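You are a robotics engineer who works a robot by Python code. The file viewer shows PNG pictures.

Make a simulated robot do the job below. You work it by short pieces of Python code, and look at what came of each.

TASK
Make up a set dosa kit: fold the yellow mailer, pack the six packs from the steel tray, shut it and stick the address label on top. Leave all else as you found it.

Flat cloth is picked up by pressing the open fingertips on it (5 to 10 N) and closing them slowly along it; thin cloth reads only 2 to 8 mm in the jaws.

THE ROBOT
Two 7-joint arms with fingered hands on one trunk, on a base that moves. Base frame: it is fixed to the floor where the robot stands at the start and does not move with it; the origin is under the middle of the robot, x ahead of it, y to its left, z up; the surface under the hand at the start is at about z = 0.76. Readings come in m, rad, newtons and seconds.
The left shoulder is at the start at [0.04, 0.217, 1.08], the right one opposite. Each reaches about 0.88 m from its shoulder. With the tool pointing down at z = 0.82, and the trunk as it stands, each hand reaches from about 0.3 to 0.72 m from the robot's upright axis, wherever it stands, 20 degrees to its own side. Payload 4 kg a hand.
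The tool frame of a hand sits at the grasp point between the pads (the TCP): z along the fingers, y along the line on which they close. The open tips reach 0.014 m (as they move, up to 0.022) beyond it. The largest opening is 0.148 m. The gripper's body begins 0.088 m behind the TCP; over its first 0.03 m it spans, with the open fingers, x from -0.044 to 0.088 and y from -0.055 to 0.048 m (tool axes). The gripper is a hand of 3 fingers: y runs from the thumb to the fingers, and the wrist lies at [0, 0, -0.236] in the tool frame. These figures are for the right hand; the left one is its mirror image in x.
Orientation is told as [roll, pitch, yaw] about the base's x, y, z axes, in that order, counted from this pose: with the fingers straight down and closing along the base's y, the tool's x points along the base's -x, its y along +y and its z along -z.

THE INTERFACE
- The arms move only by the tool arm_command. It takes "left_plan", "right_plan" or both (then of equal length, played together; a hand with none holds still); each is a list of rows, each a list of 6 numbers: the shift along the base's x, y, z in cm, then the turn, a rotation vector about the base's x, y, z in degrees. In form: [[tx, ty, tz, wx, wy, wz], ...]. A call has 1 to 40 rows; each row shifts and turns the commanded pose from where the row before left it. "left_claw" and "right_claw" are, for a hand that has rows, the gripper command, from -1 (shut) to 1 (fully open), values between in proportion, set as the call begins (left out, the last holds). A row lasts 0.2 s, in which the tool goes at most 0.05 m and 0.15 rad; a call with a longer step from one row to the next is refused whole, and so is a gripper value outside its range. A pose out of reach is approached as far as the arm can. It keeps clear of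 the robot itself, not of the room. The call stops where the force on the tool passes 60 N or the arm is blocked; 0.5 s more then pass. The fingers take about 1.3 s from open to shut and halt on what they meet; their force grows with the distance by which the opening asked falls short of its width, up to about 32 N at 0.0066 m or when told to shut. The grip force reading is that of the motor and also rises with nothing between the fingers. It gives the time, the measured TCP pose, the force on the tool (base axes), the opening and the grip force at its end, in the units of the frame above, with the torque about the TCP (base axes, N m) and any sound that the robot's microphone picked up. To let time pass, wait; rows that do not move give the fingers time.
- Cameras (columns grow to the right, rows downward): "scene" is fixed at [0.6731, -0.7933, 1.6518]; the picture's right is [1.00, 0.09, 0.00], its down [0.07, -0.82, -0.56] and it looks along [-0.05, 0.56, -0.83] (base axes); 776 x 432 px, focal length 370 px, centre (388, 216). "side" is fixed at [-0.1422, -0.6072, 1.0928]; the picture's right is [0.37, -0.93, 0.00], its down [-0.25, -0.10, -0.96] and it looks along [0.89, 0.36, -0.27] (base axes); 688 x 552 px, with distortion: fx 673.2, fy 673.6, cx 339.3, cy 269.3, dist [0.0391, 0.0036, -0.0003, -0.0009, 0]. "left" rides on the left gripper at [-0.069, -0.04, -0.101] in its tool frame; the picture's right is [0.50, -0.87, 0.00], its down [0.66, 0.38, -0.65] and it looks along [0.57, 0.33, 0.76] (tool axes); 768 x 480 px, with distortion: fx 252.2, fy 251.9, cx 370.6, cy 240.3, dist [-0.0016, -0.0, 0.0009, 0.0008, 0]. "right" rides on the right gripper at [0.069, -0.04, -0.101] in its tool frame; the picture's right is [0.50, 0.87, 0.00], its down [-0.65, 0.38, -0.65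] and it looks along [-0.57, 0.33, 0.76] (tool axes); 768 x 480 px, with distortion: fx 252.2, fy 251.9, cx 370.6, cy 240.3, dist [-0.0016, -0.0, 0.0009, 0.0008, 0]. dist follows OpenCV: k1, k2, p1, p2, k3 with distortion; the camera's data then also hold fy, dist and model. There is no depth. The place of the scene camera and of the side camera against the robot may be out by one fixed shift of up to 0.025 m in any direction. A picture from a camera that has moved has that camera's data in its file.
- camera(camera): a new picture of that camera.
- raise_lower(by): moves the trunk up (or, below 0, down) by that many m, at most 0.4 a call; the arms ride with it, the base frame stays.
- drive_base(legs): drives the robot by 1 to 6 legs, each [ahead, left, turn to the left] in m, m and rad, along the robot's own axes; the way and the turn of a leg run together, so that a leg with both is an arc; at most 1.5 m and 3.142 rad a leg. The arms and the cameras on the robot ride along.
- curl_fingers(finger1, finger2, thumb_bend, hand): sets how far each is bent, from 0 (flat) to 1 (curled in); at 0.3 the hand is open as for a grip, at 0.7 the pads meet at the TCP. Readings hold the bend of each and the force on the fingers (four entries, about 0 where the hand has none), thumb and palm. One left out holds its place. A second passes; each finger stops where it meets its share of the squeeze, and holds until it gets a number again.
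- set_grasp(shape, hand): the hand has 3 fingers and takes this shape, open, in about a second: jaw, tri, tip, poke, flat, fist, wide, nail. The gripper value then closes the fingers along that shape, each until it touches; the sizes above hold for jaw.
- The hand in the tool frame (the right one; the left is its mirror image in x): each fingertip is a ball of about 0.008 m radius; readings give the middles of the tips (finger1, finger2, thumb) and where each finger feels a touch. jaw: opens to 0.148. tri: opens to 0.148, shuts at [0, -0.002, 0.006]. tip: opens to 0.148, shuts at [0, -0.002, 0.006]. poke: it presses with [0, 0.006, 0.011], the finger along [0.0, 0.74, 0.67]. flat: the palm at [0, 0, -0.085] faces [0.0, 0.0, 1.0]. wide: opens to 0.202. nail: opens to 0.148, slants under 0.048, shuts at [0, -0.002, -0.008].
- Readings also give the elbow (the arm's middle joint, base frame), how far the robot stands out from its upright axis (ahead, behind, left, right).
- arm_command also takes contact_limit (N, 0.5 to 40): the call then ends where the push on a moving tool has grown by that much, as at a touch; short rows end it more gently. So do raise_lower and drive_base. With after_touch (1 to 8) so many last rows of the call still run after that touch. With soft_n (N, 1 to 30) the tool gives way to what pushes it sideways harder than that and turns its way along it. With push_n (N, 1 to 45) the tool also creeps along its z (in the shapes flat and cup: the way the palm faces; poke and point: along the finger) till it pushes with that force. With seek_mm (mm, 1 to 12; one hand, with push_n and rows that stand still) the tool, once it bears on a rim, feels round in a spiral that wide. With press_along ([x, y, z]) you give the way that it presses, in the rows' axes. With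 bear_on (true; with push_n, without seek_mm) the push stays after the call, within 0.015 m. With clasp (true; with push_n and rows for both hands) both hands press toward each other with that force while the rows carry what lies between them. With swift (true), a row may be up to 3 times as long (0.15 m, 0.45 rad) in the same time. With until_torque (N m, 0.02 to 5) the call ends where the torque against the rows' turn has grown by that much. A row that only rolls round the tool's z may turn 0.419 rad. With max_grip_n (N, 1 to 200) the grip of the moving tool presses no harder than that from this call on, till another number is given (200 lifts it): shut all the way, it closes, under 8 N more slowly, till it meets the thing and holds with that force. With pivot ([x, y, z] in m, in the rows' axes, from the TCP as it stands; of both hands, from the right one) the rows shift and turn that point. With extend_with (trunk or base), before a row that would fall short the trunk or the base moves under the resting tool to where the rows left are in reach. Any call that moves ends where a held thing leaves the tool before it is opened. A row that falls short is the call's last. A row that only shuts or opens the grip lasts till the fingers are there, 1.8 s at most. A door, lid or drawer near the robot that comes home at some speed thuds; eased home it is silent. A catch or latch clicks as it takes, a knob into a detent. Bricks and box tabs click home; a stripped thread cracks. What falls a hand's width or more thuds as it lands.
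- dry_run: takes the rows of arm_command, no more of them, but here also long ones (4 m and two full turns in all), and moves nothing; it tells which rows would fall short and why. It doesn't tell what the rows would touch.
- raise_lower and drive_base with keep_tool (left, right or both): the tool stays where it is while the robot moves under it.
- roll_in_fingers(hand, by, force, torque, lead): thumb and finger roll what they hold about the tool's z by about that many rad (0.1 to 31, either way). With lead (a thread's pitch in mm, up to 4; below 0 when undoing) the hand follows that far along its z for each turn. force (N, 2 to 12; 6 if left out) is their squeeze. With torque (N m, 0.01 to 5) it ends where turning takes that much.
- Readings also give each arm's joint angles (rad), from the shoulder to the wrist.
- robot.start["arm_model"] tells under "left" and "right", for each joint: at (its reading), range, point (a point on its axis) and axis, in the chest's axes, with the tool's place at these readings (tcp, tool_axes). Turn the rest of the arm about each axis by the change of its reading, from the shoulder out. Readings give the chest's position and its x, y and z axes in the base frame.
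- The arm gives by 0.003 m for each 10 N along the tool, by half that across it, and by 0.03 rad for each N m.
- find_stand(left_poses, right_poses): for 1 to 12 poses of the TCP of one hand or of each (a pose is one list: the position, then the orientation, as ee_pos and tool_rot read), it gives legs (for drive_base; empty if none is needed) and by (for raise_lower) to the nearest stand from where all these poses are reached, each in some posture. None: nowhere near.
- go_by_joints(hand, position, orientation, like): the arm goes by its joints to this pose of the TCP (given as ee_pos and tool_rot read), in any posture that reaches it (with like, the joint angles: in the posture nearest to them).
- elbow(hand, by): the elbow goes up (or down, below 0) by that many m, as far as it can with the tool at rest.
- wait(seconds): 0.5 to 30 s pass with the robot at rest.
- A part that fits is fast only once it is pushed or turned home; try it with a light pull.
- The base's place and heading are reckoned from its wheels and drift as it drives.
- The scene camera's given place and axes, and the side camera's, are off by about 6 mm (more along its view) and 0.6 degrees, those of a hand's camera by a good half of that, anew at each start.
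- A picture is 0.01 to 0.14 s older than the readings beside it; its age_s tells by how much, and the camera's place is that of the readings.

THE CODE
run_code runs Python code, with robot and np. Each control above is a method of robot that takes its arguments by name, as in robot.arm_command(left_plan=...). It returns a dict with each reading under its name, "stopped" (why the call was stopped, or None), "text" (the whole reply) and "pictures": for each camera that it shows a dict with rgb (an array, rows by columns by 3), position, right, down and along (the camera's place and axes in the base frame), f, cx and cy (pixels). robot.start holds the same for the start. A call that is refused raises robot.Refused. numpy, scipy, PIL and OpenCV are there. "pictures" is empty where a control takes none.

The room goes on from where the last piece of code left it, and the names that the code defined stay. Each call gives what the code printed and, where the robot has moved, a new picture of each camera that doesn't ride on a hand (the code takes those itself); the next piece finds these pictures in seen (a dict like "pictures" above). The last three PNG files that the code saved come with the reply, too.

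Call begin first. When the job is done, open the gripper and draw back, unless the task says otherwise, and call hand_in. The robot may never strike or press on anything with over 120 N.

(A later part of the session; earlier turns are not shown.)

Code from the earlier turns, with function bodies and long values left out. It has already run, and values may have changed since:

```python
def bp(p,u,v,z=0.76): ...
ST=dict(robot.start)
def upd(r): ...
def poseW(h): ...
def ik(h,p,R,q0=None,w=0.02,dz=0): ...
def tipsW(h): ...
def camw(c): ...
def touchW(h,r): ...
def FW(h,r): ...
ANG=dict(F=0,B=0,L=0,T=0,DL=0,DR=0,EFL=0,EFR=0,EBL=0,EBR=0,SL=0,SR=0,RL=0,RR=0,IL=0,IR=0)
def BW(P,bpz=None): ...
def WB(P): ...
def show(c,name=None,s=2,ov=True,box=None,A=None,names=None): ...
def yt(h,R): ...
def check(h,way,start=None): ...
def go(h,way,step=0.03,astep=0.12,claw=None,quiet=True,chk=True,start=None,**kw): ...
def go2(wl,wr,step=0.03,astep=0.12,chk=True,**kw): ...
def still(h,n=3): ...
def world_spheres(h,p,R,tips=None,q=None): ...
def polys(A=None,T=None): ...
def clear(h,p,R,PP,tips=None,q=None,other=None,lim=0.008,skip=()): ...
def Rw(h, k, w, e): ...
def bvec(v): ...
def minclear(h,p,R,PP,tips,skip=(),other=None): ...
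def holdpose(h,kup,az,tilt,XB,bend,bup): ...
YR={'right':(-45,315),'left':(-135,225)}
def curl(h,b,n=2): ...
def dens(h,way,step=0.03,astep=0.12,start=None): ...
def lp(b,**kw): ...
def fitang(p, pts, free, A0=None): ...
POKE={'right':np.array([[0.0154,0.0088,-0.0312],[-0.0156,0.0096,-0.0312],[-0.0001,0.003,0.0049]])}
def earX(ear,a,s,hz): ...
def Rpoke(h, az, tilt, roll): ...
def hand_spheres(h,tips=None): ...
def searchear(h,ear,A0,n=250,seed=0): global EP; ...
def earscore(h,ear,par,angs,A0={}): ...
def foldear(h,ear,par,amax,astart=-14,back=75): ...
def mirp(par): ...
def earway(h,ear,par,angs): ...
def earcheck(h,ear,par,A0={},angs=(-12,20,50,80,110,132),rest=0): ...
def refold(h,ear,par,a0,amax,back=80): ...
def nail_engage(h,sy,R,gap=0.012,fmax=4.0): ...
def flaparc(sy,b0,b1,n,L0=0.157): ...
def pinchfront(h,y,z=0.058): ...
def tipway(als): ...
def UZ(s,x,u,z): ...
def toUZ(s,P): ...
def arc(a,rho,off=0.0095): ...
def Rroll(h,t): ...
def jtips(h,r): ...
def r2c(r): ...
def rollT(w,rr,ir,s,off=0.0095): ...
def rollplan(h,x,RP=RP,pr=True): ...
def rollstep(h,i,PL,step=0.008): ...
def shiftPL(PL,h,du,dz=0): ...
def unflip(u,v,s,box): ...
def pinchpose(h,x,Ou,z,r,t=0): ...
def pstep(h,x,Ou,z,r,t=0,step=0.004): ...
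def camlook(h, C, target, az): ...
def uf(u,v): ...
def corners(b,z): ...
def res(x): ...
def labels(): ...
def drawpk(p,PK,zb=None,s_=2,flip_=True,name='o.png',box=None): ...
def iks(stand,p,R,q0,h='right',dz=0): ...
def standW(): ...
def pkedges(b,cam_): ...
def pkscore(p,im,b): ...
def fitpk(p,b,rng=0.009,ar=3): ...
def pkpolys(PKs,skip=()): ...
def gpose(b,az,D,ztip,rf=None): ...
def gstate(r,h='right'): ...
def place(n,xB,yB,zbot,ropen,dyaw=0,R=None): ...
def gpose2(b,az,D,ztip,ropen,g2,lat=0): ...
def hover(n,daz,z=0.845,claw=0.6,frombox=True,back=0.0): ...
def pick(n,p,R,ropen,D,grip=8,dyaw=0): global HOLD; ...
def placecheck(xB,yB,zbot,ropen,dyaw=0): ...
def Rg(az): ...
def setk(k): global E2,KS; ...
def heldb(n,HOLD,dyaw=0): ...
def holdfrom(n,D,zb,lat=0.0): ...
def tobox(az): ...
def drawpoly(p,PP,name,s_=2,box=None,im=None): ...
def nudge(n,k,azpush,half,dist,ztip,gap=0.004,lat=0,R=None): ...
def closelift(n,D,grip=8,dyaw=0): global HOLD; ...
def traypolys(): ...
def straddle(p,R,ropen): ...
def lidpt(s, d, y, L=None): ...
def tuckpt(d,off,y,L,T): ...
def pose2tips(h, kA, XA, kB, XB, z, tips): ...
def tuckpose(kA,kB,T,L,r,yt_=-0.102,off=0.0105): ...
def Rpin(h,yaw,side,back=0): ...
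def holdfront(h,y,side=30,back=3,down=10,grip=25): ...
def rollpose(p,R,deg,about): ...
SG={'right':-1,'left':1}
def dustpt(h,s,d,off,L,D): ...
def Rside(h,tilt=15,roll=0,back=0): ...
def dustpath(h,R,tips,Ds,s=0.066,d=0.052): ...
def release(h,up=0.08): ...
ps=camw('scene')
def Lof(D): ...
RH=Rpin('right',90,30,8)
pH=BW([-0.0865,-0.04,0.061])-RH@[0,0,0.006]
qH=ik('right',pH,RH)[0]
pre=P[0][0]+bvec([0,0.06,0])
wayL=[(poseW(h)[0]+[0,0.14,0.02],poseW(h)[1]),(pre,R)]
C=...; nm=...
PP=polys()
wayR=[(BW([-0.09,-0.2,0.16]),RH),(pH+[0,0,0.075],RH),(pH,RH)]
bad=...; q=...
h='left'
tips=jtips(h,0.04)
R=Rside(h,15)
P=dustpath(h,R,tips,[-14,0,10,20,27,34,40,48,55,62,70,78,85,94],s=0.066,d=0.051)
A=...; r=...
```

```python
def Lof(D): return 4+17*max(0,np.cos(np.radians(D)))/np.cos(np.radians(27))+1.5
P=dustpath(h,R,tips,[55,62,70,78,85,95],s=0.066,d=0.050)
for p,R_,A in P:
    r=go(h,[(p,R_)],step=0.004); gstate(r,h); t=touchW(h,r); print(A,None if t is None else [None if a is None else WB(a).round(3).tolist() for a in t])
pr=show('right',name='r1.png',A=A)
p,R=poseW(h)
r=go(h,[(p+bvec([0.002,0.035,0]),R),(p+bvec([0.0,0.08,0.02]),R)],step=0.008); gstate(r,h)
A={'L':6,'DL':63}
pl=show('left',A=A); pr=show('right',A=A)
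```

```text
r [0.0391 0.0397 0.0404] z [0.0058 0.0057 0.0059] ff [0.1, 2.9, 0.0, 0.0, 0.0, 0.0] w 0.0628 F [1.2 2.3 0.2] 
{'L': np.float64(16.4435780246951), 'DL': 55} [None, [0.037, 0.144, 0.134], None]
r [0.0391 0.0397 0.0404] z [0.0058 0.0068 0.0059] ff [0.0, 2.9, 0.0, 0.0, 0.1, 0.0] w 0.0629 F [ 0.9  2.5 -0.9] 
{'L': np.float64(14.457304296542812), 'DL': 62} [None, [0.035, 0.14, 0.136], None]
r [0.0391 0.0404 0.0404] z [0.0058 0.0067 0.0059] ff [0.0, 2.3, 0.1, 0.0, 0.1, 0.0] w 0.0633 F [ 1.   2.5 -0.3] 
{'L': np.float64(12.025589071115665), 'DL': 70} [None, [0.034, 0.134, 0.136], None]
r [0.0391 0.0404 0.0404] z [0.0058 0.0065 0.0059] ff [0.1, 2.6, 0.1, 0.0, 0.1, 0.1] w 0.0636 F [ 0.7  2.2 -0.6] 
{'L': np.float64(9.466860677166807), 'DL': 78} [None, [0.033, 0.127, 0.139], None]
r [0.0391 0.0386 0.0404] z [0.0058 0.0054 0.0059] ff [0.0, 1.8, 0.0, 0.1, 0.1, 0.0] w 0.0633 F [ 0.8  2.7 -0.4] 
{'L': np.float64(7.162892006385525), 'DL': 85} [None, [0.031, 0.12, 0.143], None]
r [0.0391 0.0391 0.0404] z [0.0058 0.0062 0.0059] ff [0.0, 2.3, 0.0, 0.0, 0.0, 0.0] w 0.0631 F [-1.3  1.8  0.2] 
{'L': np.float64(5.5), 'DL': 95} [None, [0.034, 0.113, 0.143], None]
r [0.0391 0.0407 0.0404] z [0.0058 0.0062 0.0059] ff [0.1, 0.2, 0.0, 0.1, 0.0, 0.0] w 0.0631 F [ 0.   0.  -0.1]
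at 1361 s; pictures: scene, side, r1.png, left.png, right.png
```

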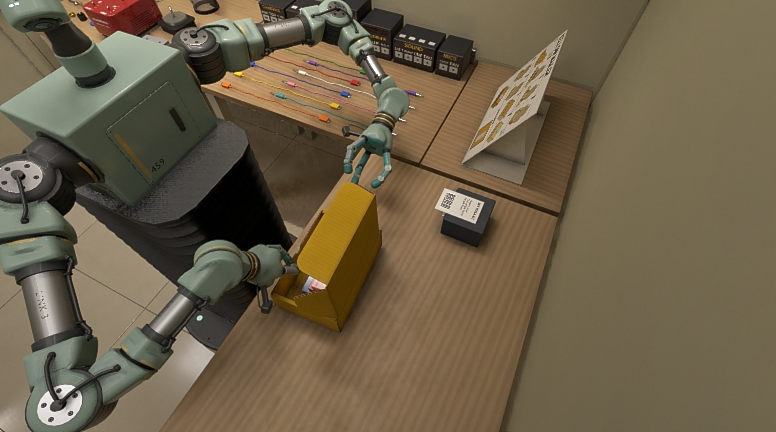

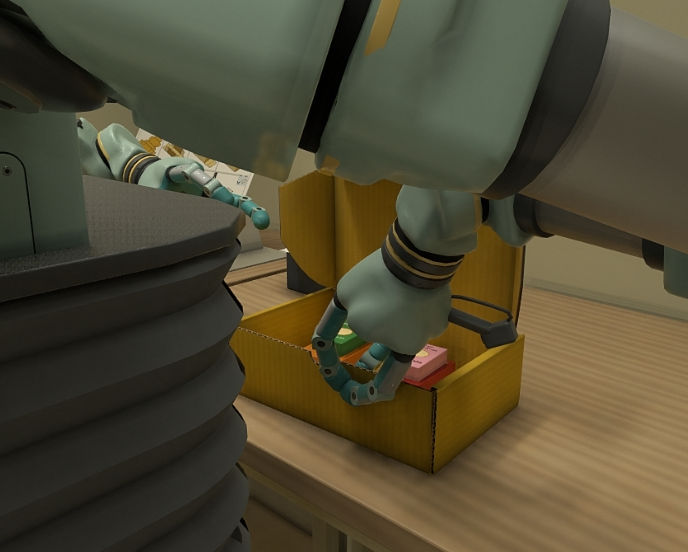

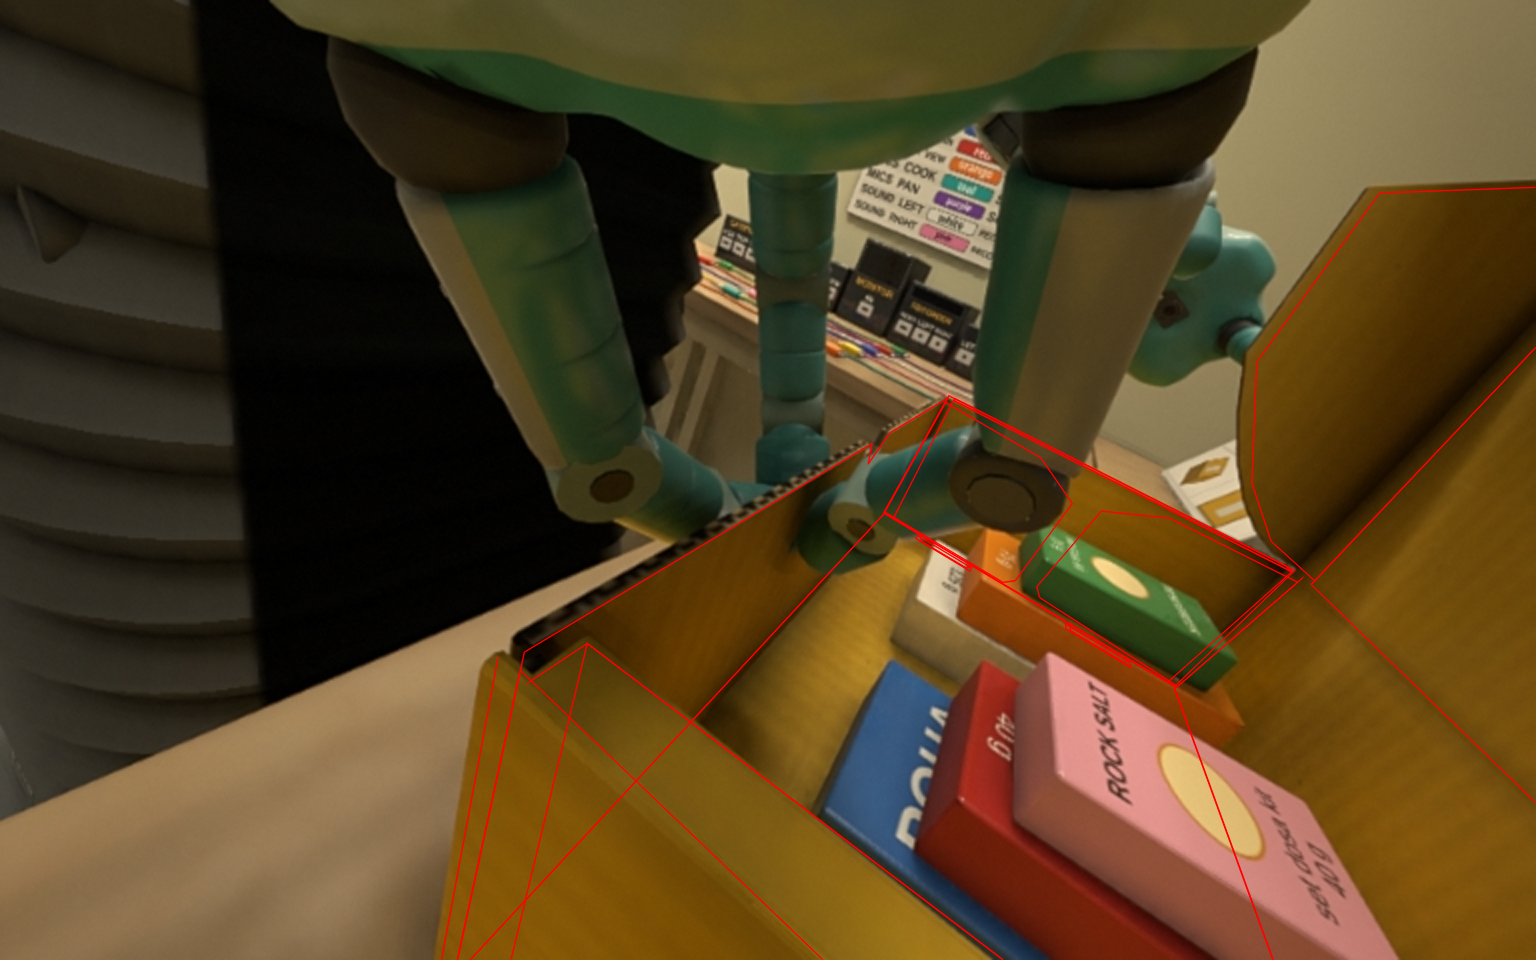

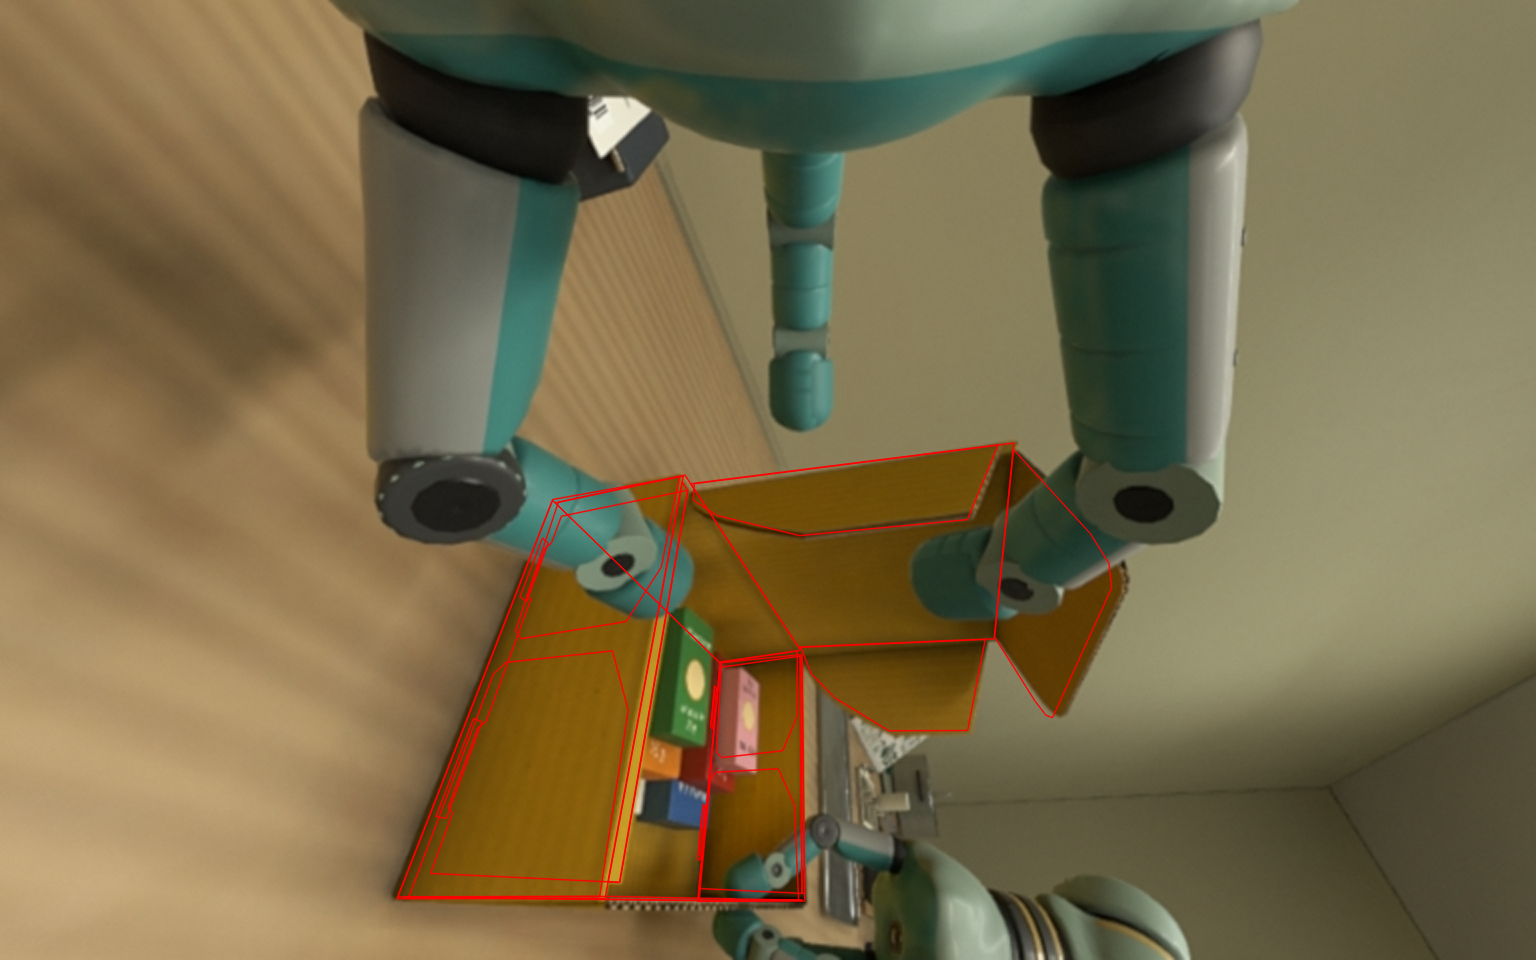

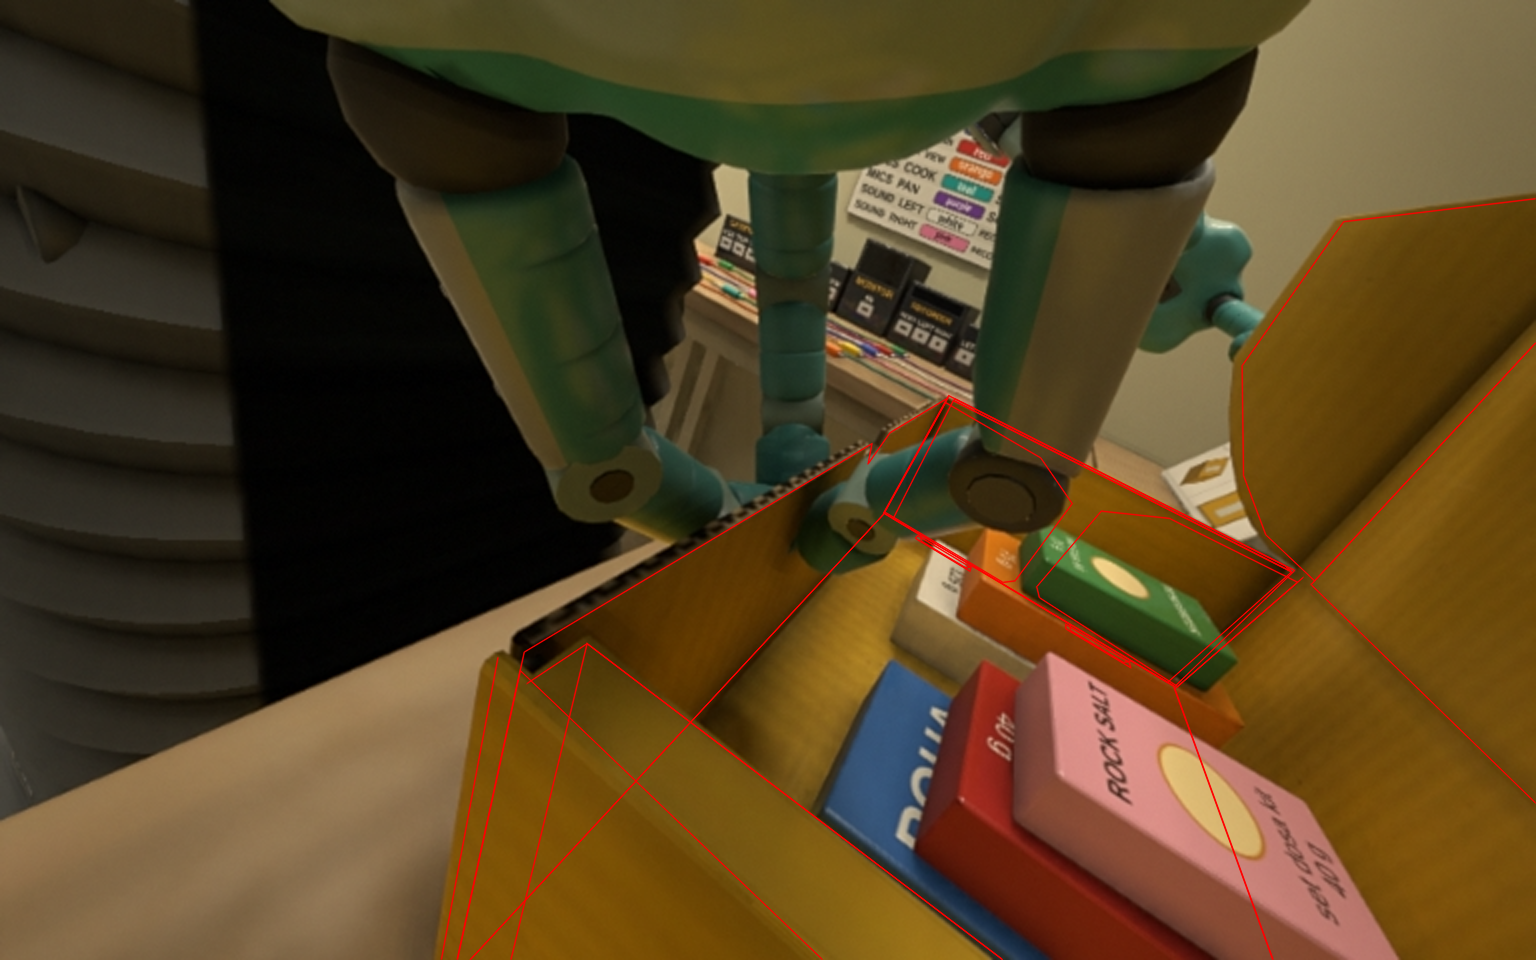

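```python
ANG.update(L=6,DL=63,DR=63,T=66)
release('right',up=0.05)
Rr=Rside('right',12); Rl=Rside('left',12); RS={'right':Rr,'left':Rl}
S_,D_=0.12,0.037
def pk(h,L,D,out=0):
    X=BW(dustpt(h,S_,D_,0.009,L,D)+[0,SG[h]*out,0]); return X-RS[h]@POKE[h][2],RS[h]
PP=polys(); q=None
wayR=[(BW([-0.10,-0.2,0.15]),poseW('right')[1]),pk('right',6,55,0.07)]
for pp,RR in dens('right',wayR,0.02,0.2):
    q,e1,e2=ik('right',pp,RR,q); c=clear('right',pp,RR,PP,None,q,lim=0.012)
    if c: print(WB(pp).round(3),c)
print(check('right',wayR))
for h in ('right','left'):
    q=None
    for L,D in [(6,55),(6,75),(6,98),(25,98),(45,98),(60,98),(66.5,98)]:
        p,R=pk(h,L,D); q,e1,e2=ik(h,p,R,q); A={'L':L,'DL':max(D,63),'DR':max(D,63)}
        print(h,L,D,WB(p).round(3),q.round(2),round(e1,4),clear(h,p,R,polys(A),list(POKE[h]),q,lim=0.012))
```

```text
r [0.0279 0.0274 0.0279] z [0.0045 0.0056 0.0048] ff [0.0, 0.0, 0.0, 0.0, 0.0, 0.0] w 0.0419 F [ 0.1 -0.1 -0.1] 
r [0.0279 0.0274 0.0279] z [0.0045 0.0056 0.0048] ff [0.0, 0.0, 0.0, 0.1, 0.1, 0.0] w 0.0419 F [-0.  -0.2  0.7] 
every row is in reach
right 6 55 [ 0.054 -0.151  0.194] [ 0.91  0.76 -0.81  1.31 -1.23  1.57  1.81] 0.0 f2tip/DR 5, f2dist/DR 7
right 6 75 [ 0.046 -0.141  0.194] [ 0.88  0.76 -0.79  1.37 -1.23  1.52  1.86] 0.0 f2tip/DR 0, f2dist/DR 3
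right 6 98 [ 0.041 -0.127  0.193] [ 0.87  0.76 -0.79  1.42 -1.23  1.47  1.91] 0.0 f2tip/DR 0, f2dist/DR 4
right 25 98 [ 0.005 -0.127  0.172] [ 0.75  0.82 -0.76  1.56 -1.2   1.39  1.92] 0.0 f2tip/DR 0, f2dist/DR 4
right 45 98 [-0.023 -0.127  0.139] [ 0.64  0.85 -0.75  1.62 -1.19  1.34  1.88] 0.0 f2tip/DR 0, f2dist/DR 4
right 60 98 [-0.035 -0.127  0.108] [ 0.58  0.85 -0.76  1.61 -1.19  1.33  1.81] 0.0 f2tip/DR 0, f2dist/DR 4
right 66.5 98 [-0.038 -0.127  0.094] [ 0.56  0.84 -0.76  1.59 -1.19  1.33  1.78] 0.0 f2tip/DR 0, f2dist/RR 3, f2dist/SR 3, f2dist/DR 4, f2dist/IR 6, f2mid/RR 7, f2mid/SR 7
left 6 55 [0.054 0.151 0.194] [ 1.42  0.95 -1.78  1.52 -0.37  1.06  1.55] 0.0 f2tip/DL 5, f2dist/DL 7
left 6 75 [0.046 0.141 0.194] [ 1.41  0.96 -1.78  1.57 -0.36  1.    1.57] 0.0 f2tip/DL 0, f2dist/DL 3
left 6 98 [0.041 0.127 0.193] [ 1.41  0.95 -1.78  1.61 -0.34  0.94  1.59] 0.0 f2tip/DL 0, f2dist/DL 4
left 25 98 [0.005 0.127 0.172] [ 1.35  1.01 -1.78  1.73 -0.32  0.85  1.56] 0.0 f2tip/DL 0, f2dist/DL 4
left 45 98 [-0.023  0.127  0.139] [ 1.26  1.03 -1.77  1.79 -0.3   0.8   1.48] 0.0 f2tip/DL 0, f2dist/DL 4
left 60 98 [-0.035  0.127  0.108] [ 1.18  1.02 -1.76  1.77 -0.29  0.79  1.41] 0.0 f2tip/DL 0, f2dist/DL 4
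left 66.5 98 [-0.038  0.127  0.094] [ 1.14  1.01 -1.76  1.75 -0.29  0.79  1.37] 0.0 f2tip/DL 0, f2dist/RL 3, f2dist/SL 3, f2dist/DL 4, f2dist/IL 6, f2mid/RL 7, f2mid/SL 7
at 1367 s; pictures: scene, side
```

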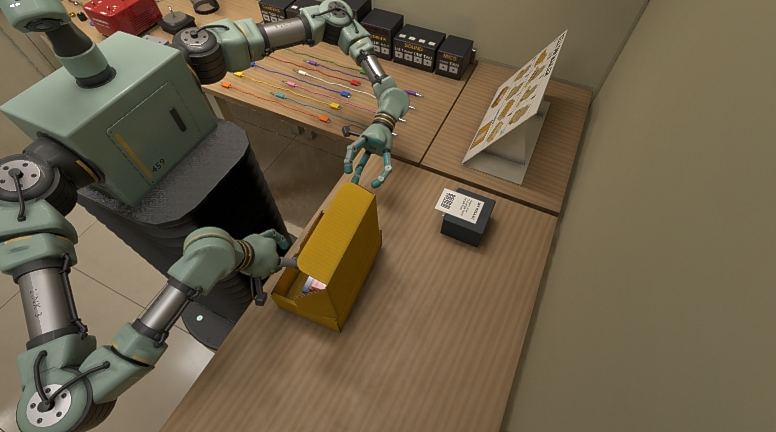

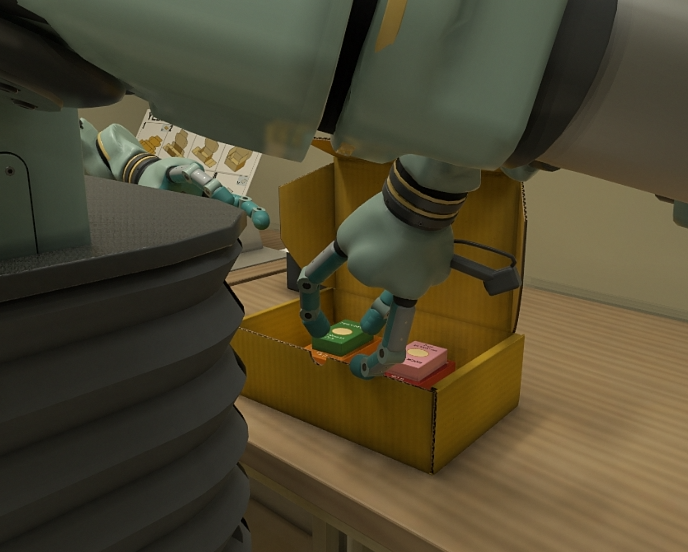

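```python
go('right',wayR); go('left',[pk('left',6,55,0.07)])
for h in ('left','right'):
    r=upd(robot.set_grasp(shape='poke',hand=h)); r=still(h,3); print(h,np.array(r[h+'_fingertips']).round(4).tolist(),r[h+'_grip_width'])
show('scene',s=4,box=(200,100,550,432)); pl=show('left'); pr=show('right')
```

```text
left [[-0.0165, 0.0091, -0.032], [0.0158, 0.0098, -0.0317], [0.0001, 0.0004, 0.0061]] 0.0
right [[0.016, 0.0086, -0.0319], [-0.0168, 0.0094, -0.0316], [0.0004, 0.0001, 0.0052]] 0.0
at 1380 s; pictures: scene, side, scene.png, left.png, right.png
```

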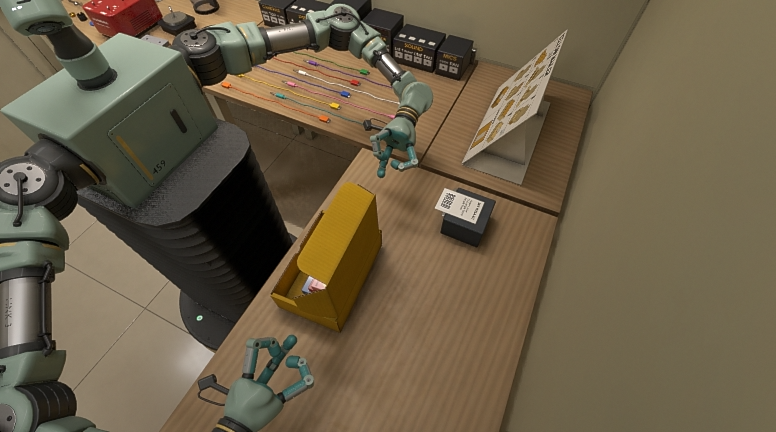

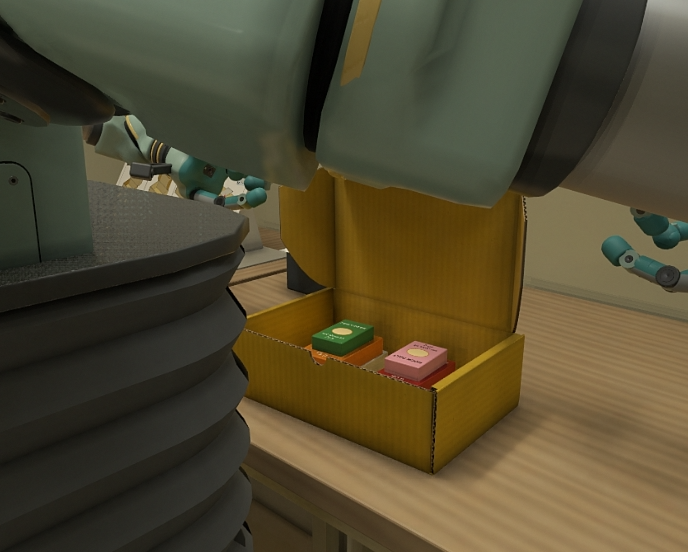

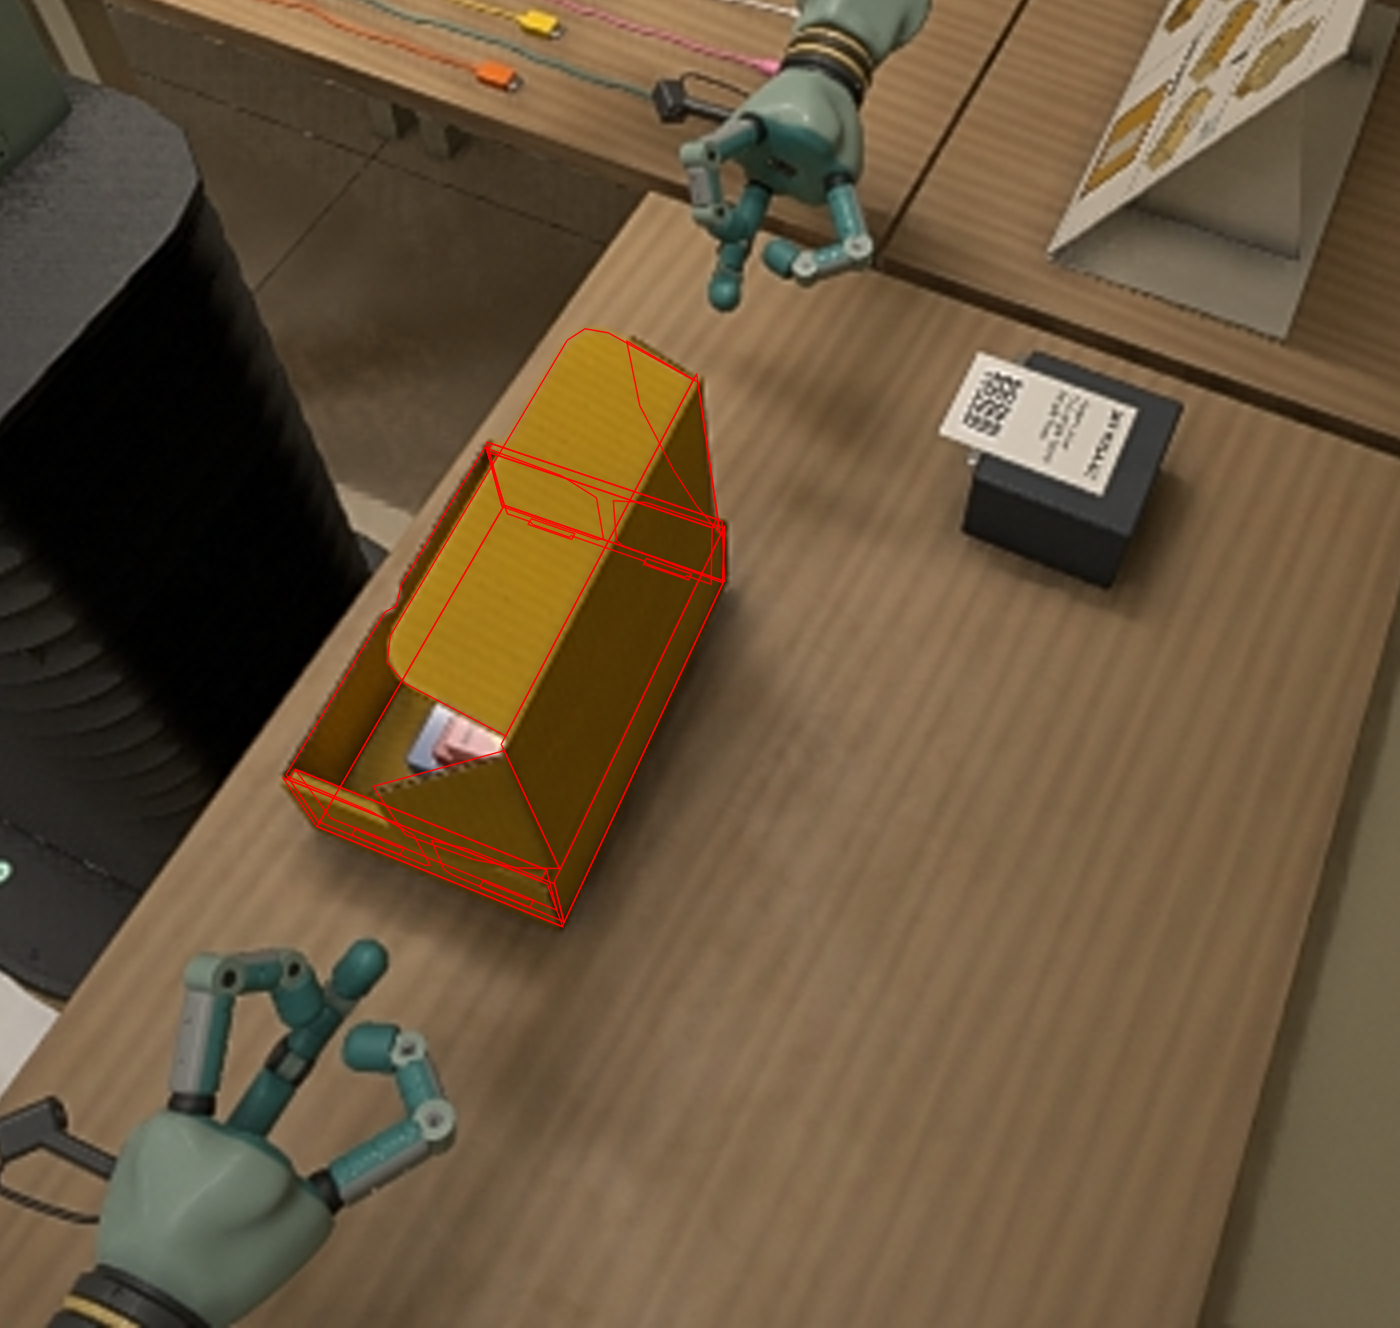

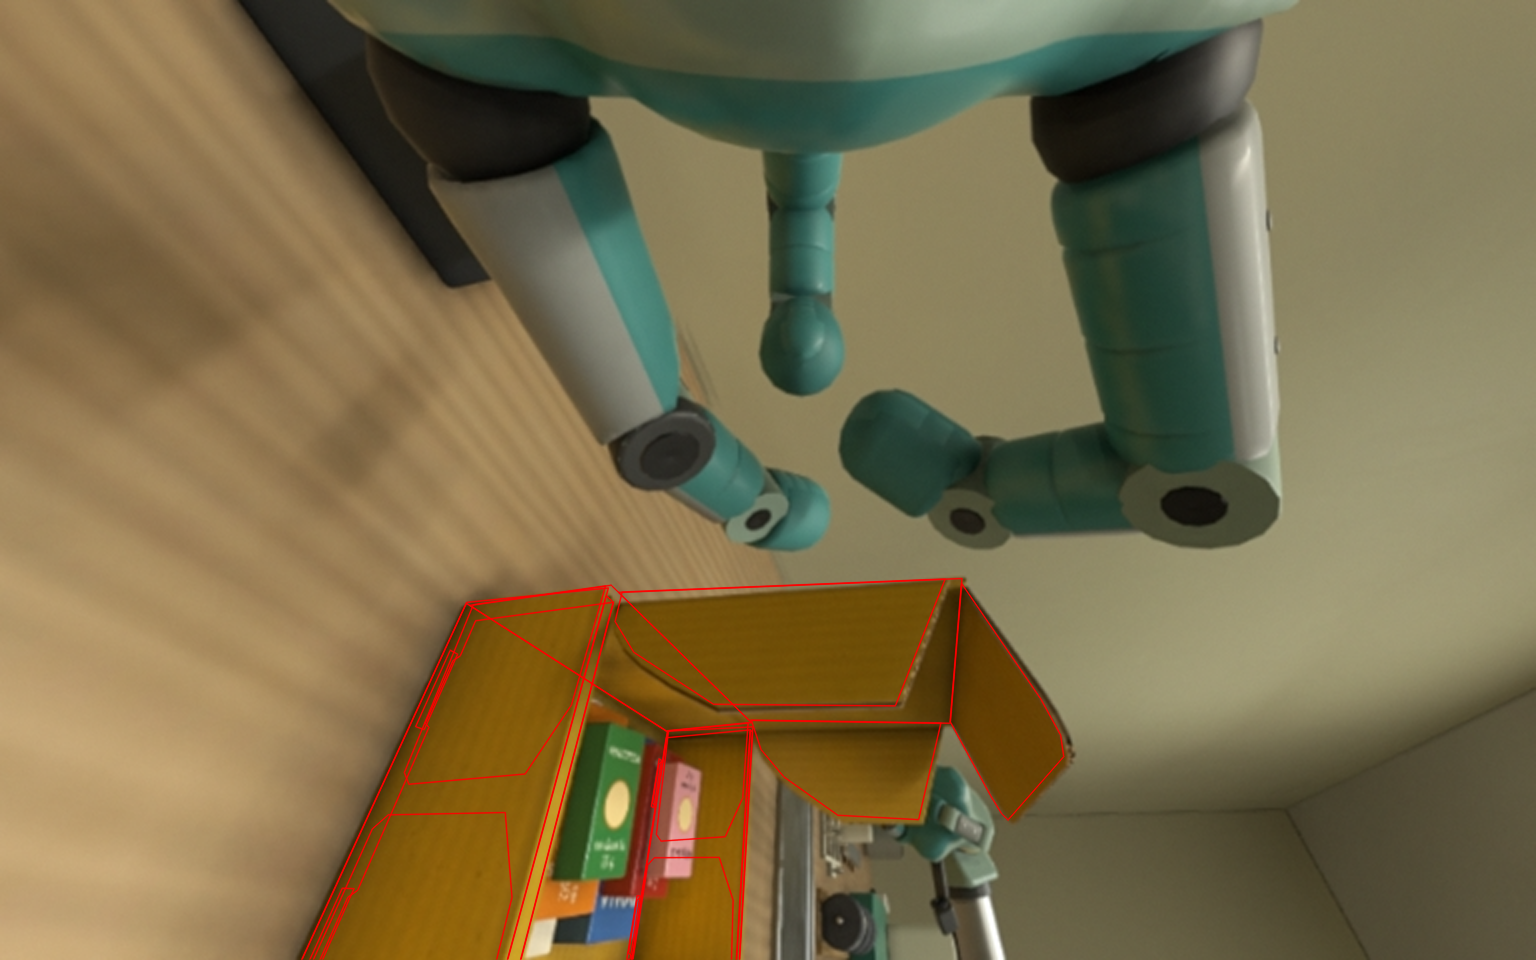

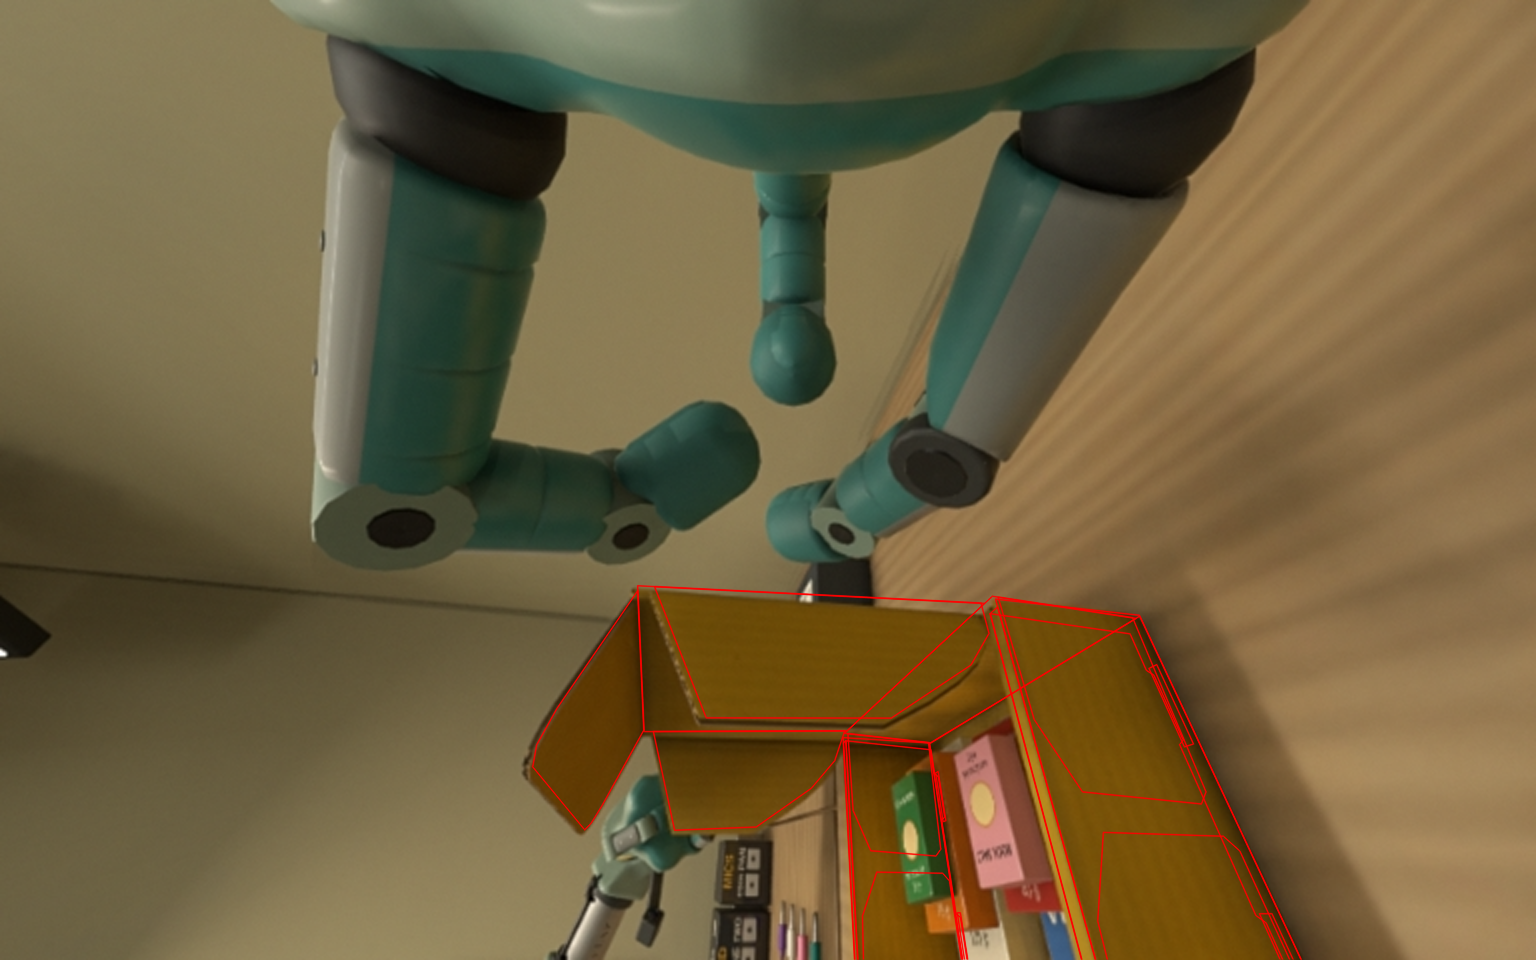

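```python
def pk(h,L,D,out=0):
    X=BW(dustpt(h,S_,D_,0.009,L,D)+[-0.001,SG[h]*out,0]); return X-RS[h]@TIP0[h],RS[h]
TIP0={h:np.array(ST[h+'_fingertips'][2]) for h in('left','right')}
def both(LDs,step=0.004,out=0,**kw):
    r=go2([pk('left',L,D,out) for L,D in LDs],[pk('right',L,D,out) for L,D in LDs],step=step,**kw)
    for h in('left','right'):
        t=touchW(h,r); print(LDs[-1],h,'tip',WB(tipsW(h)[2]).round(4),'F',FW(h,r).round(1),'ff',r[h+'_finger forces'][4],None if t is None else [None if a is None else WB(a).round(3).tolist() for a in t])
    return r
both([(6,55)],step=0.012)
both([(6,63),(7,75)]); both([(8,86),(8,98)]); both([(14,98),(20,98)]); both([(27,98)])
A={'L':27,'DL':98,'DR':98}
show('scene',s=4,box=(200,100,550,432),A=A); pl=show('left',A=A); pr=show('right',A=A)
```

```text
(6, 55) left tip [0.0558 0.1466 0.1968] F [-0.9 -0.4  0.2] ff 0.0 None
(6, 55) right tip [ 0.0541 -0.1453  0.1947] F [-0.4  0.5 -0.1] ff 0.0 None
(7, 75) left tip [0.0434 0.1352 0.1936] F [-0.5  2.2 -0.5] ff 1.7 [None, None, [0.04, 0.127, 0.195]]
(7, 75) right tip [ 0.0441 -0.1361  0.1956] F [ 0.3 -0.5 -0.6] ff 1.8 [None, None, [0.041, -0.125, 0.197]]
(8, 98) left tip [0.0397 0.123  0.1929] F [-0.8  2.6 -1.5] ff 3.1 [None, None, [0.044, 0.114, 0.191]]
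(8, 98) right tip [ 0.0397 -0.1214  0.1943] F [ 1.1 -4.   0.3] ff 3.1 [None, None, [0.045, -0.112, 0.191]]
(20, 98) left tip [0.0124 0.1193 0.1815] F [1.  0.9 0.2] ff 1.0 [None, None, [0.013, 0.11, 0.179]]
(20, 98) right tip [ 0.0137 -0.1201  0.1798] F [ 1.  -1.5  0.1] ff 1.5 [None, None, [0.02, -0.112, 0.177]]
(27, 98) left tip [0.0022 0.1216 0.171 ] F [-0.4  1.8  0.4] ff 0.7 [None, None, [0.004, 0.114, 0.169]]
(27, 98) right tip [ 0.0034 -0.1177  0.1702] F [-0.1 -0.3  0.5] ff 0.7 [None, None, [0.005, -0.11, 0.17]]
at 1388 s; pictures: scene, side, scene.png, left.png, right.png
```

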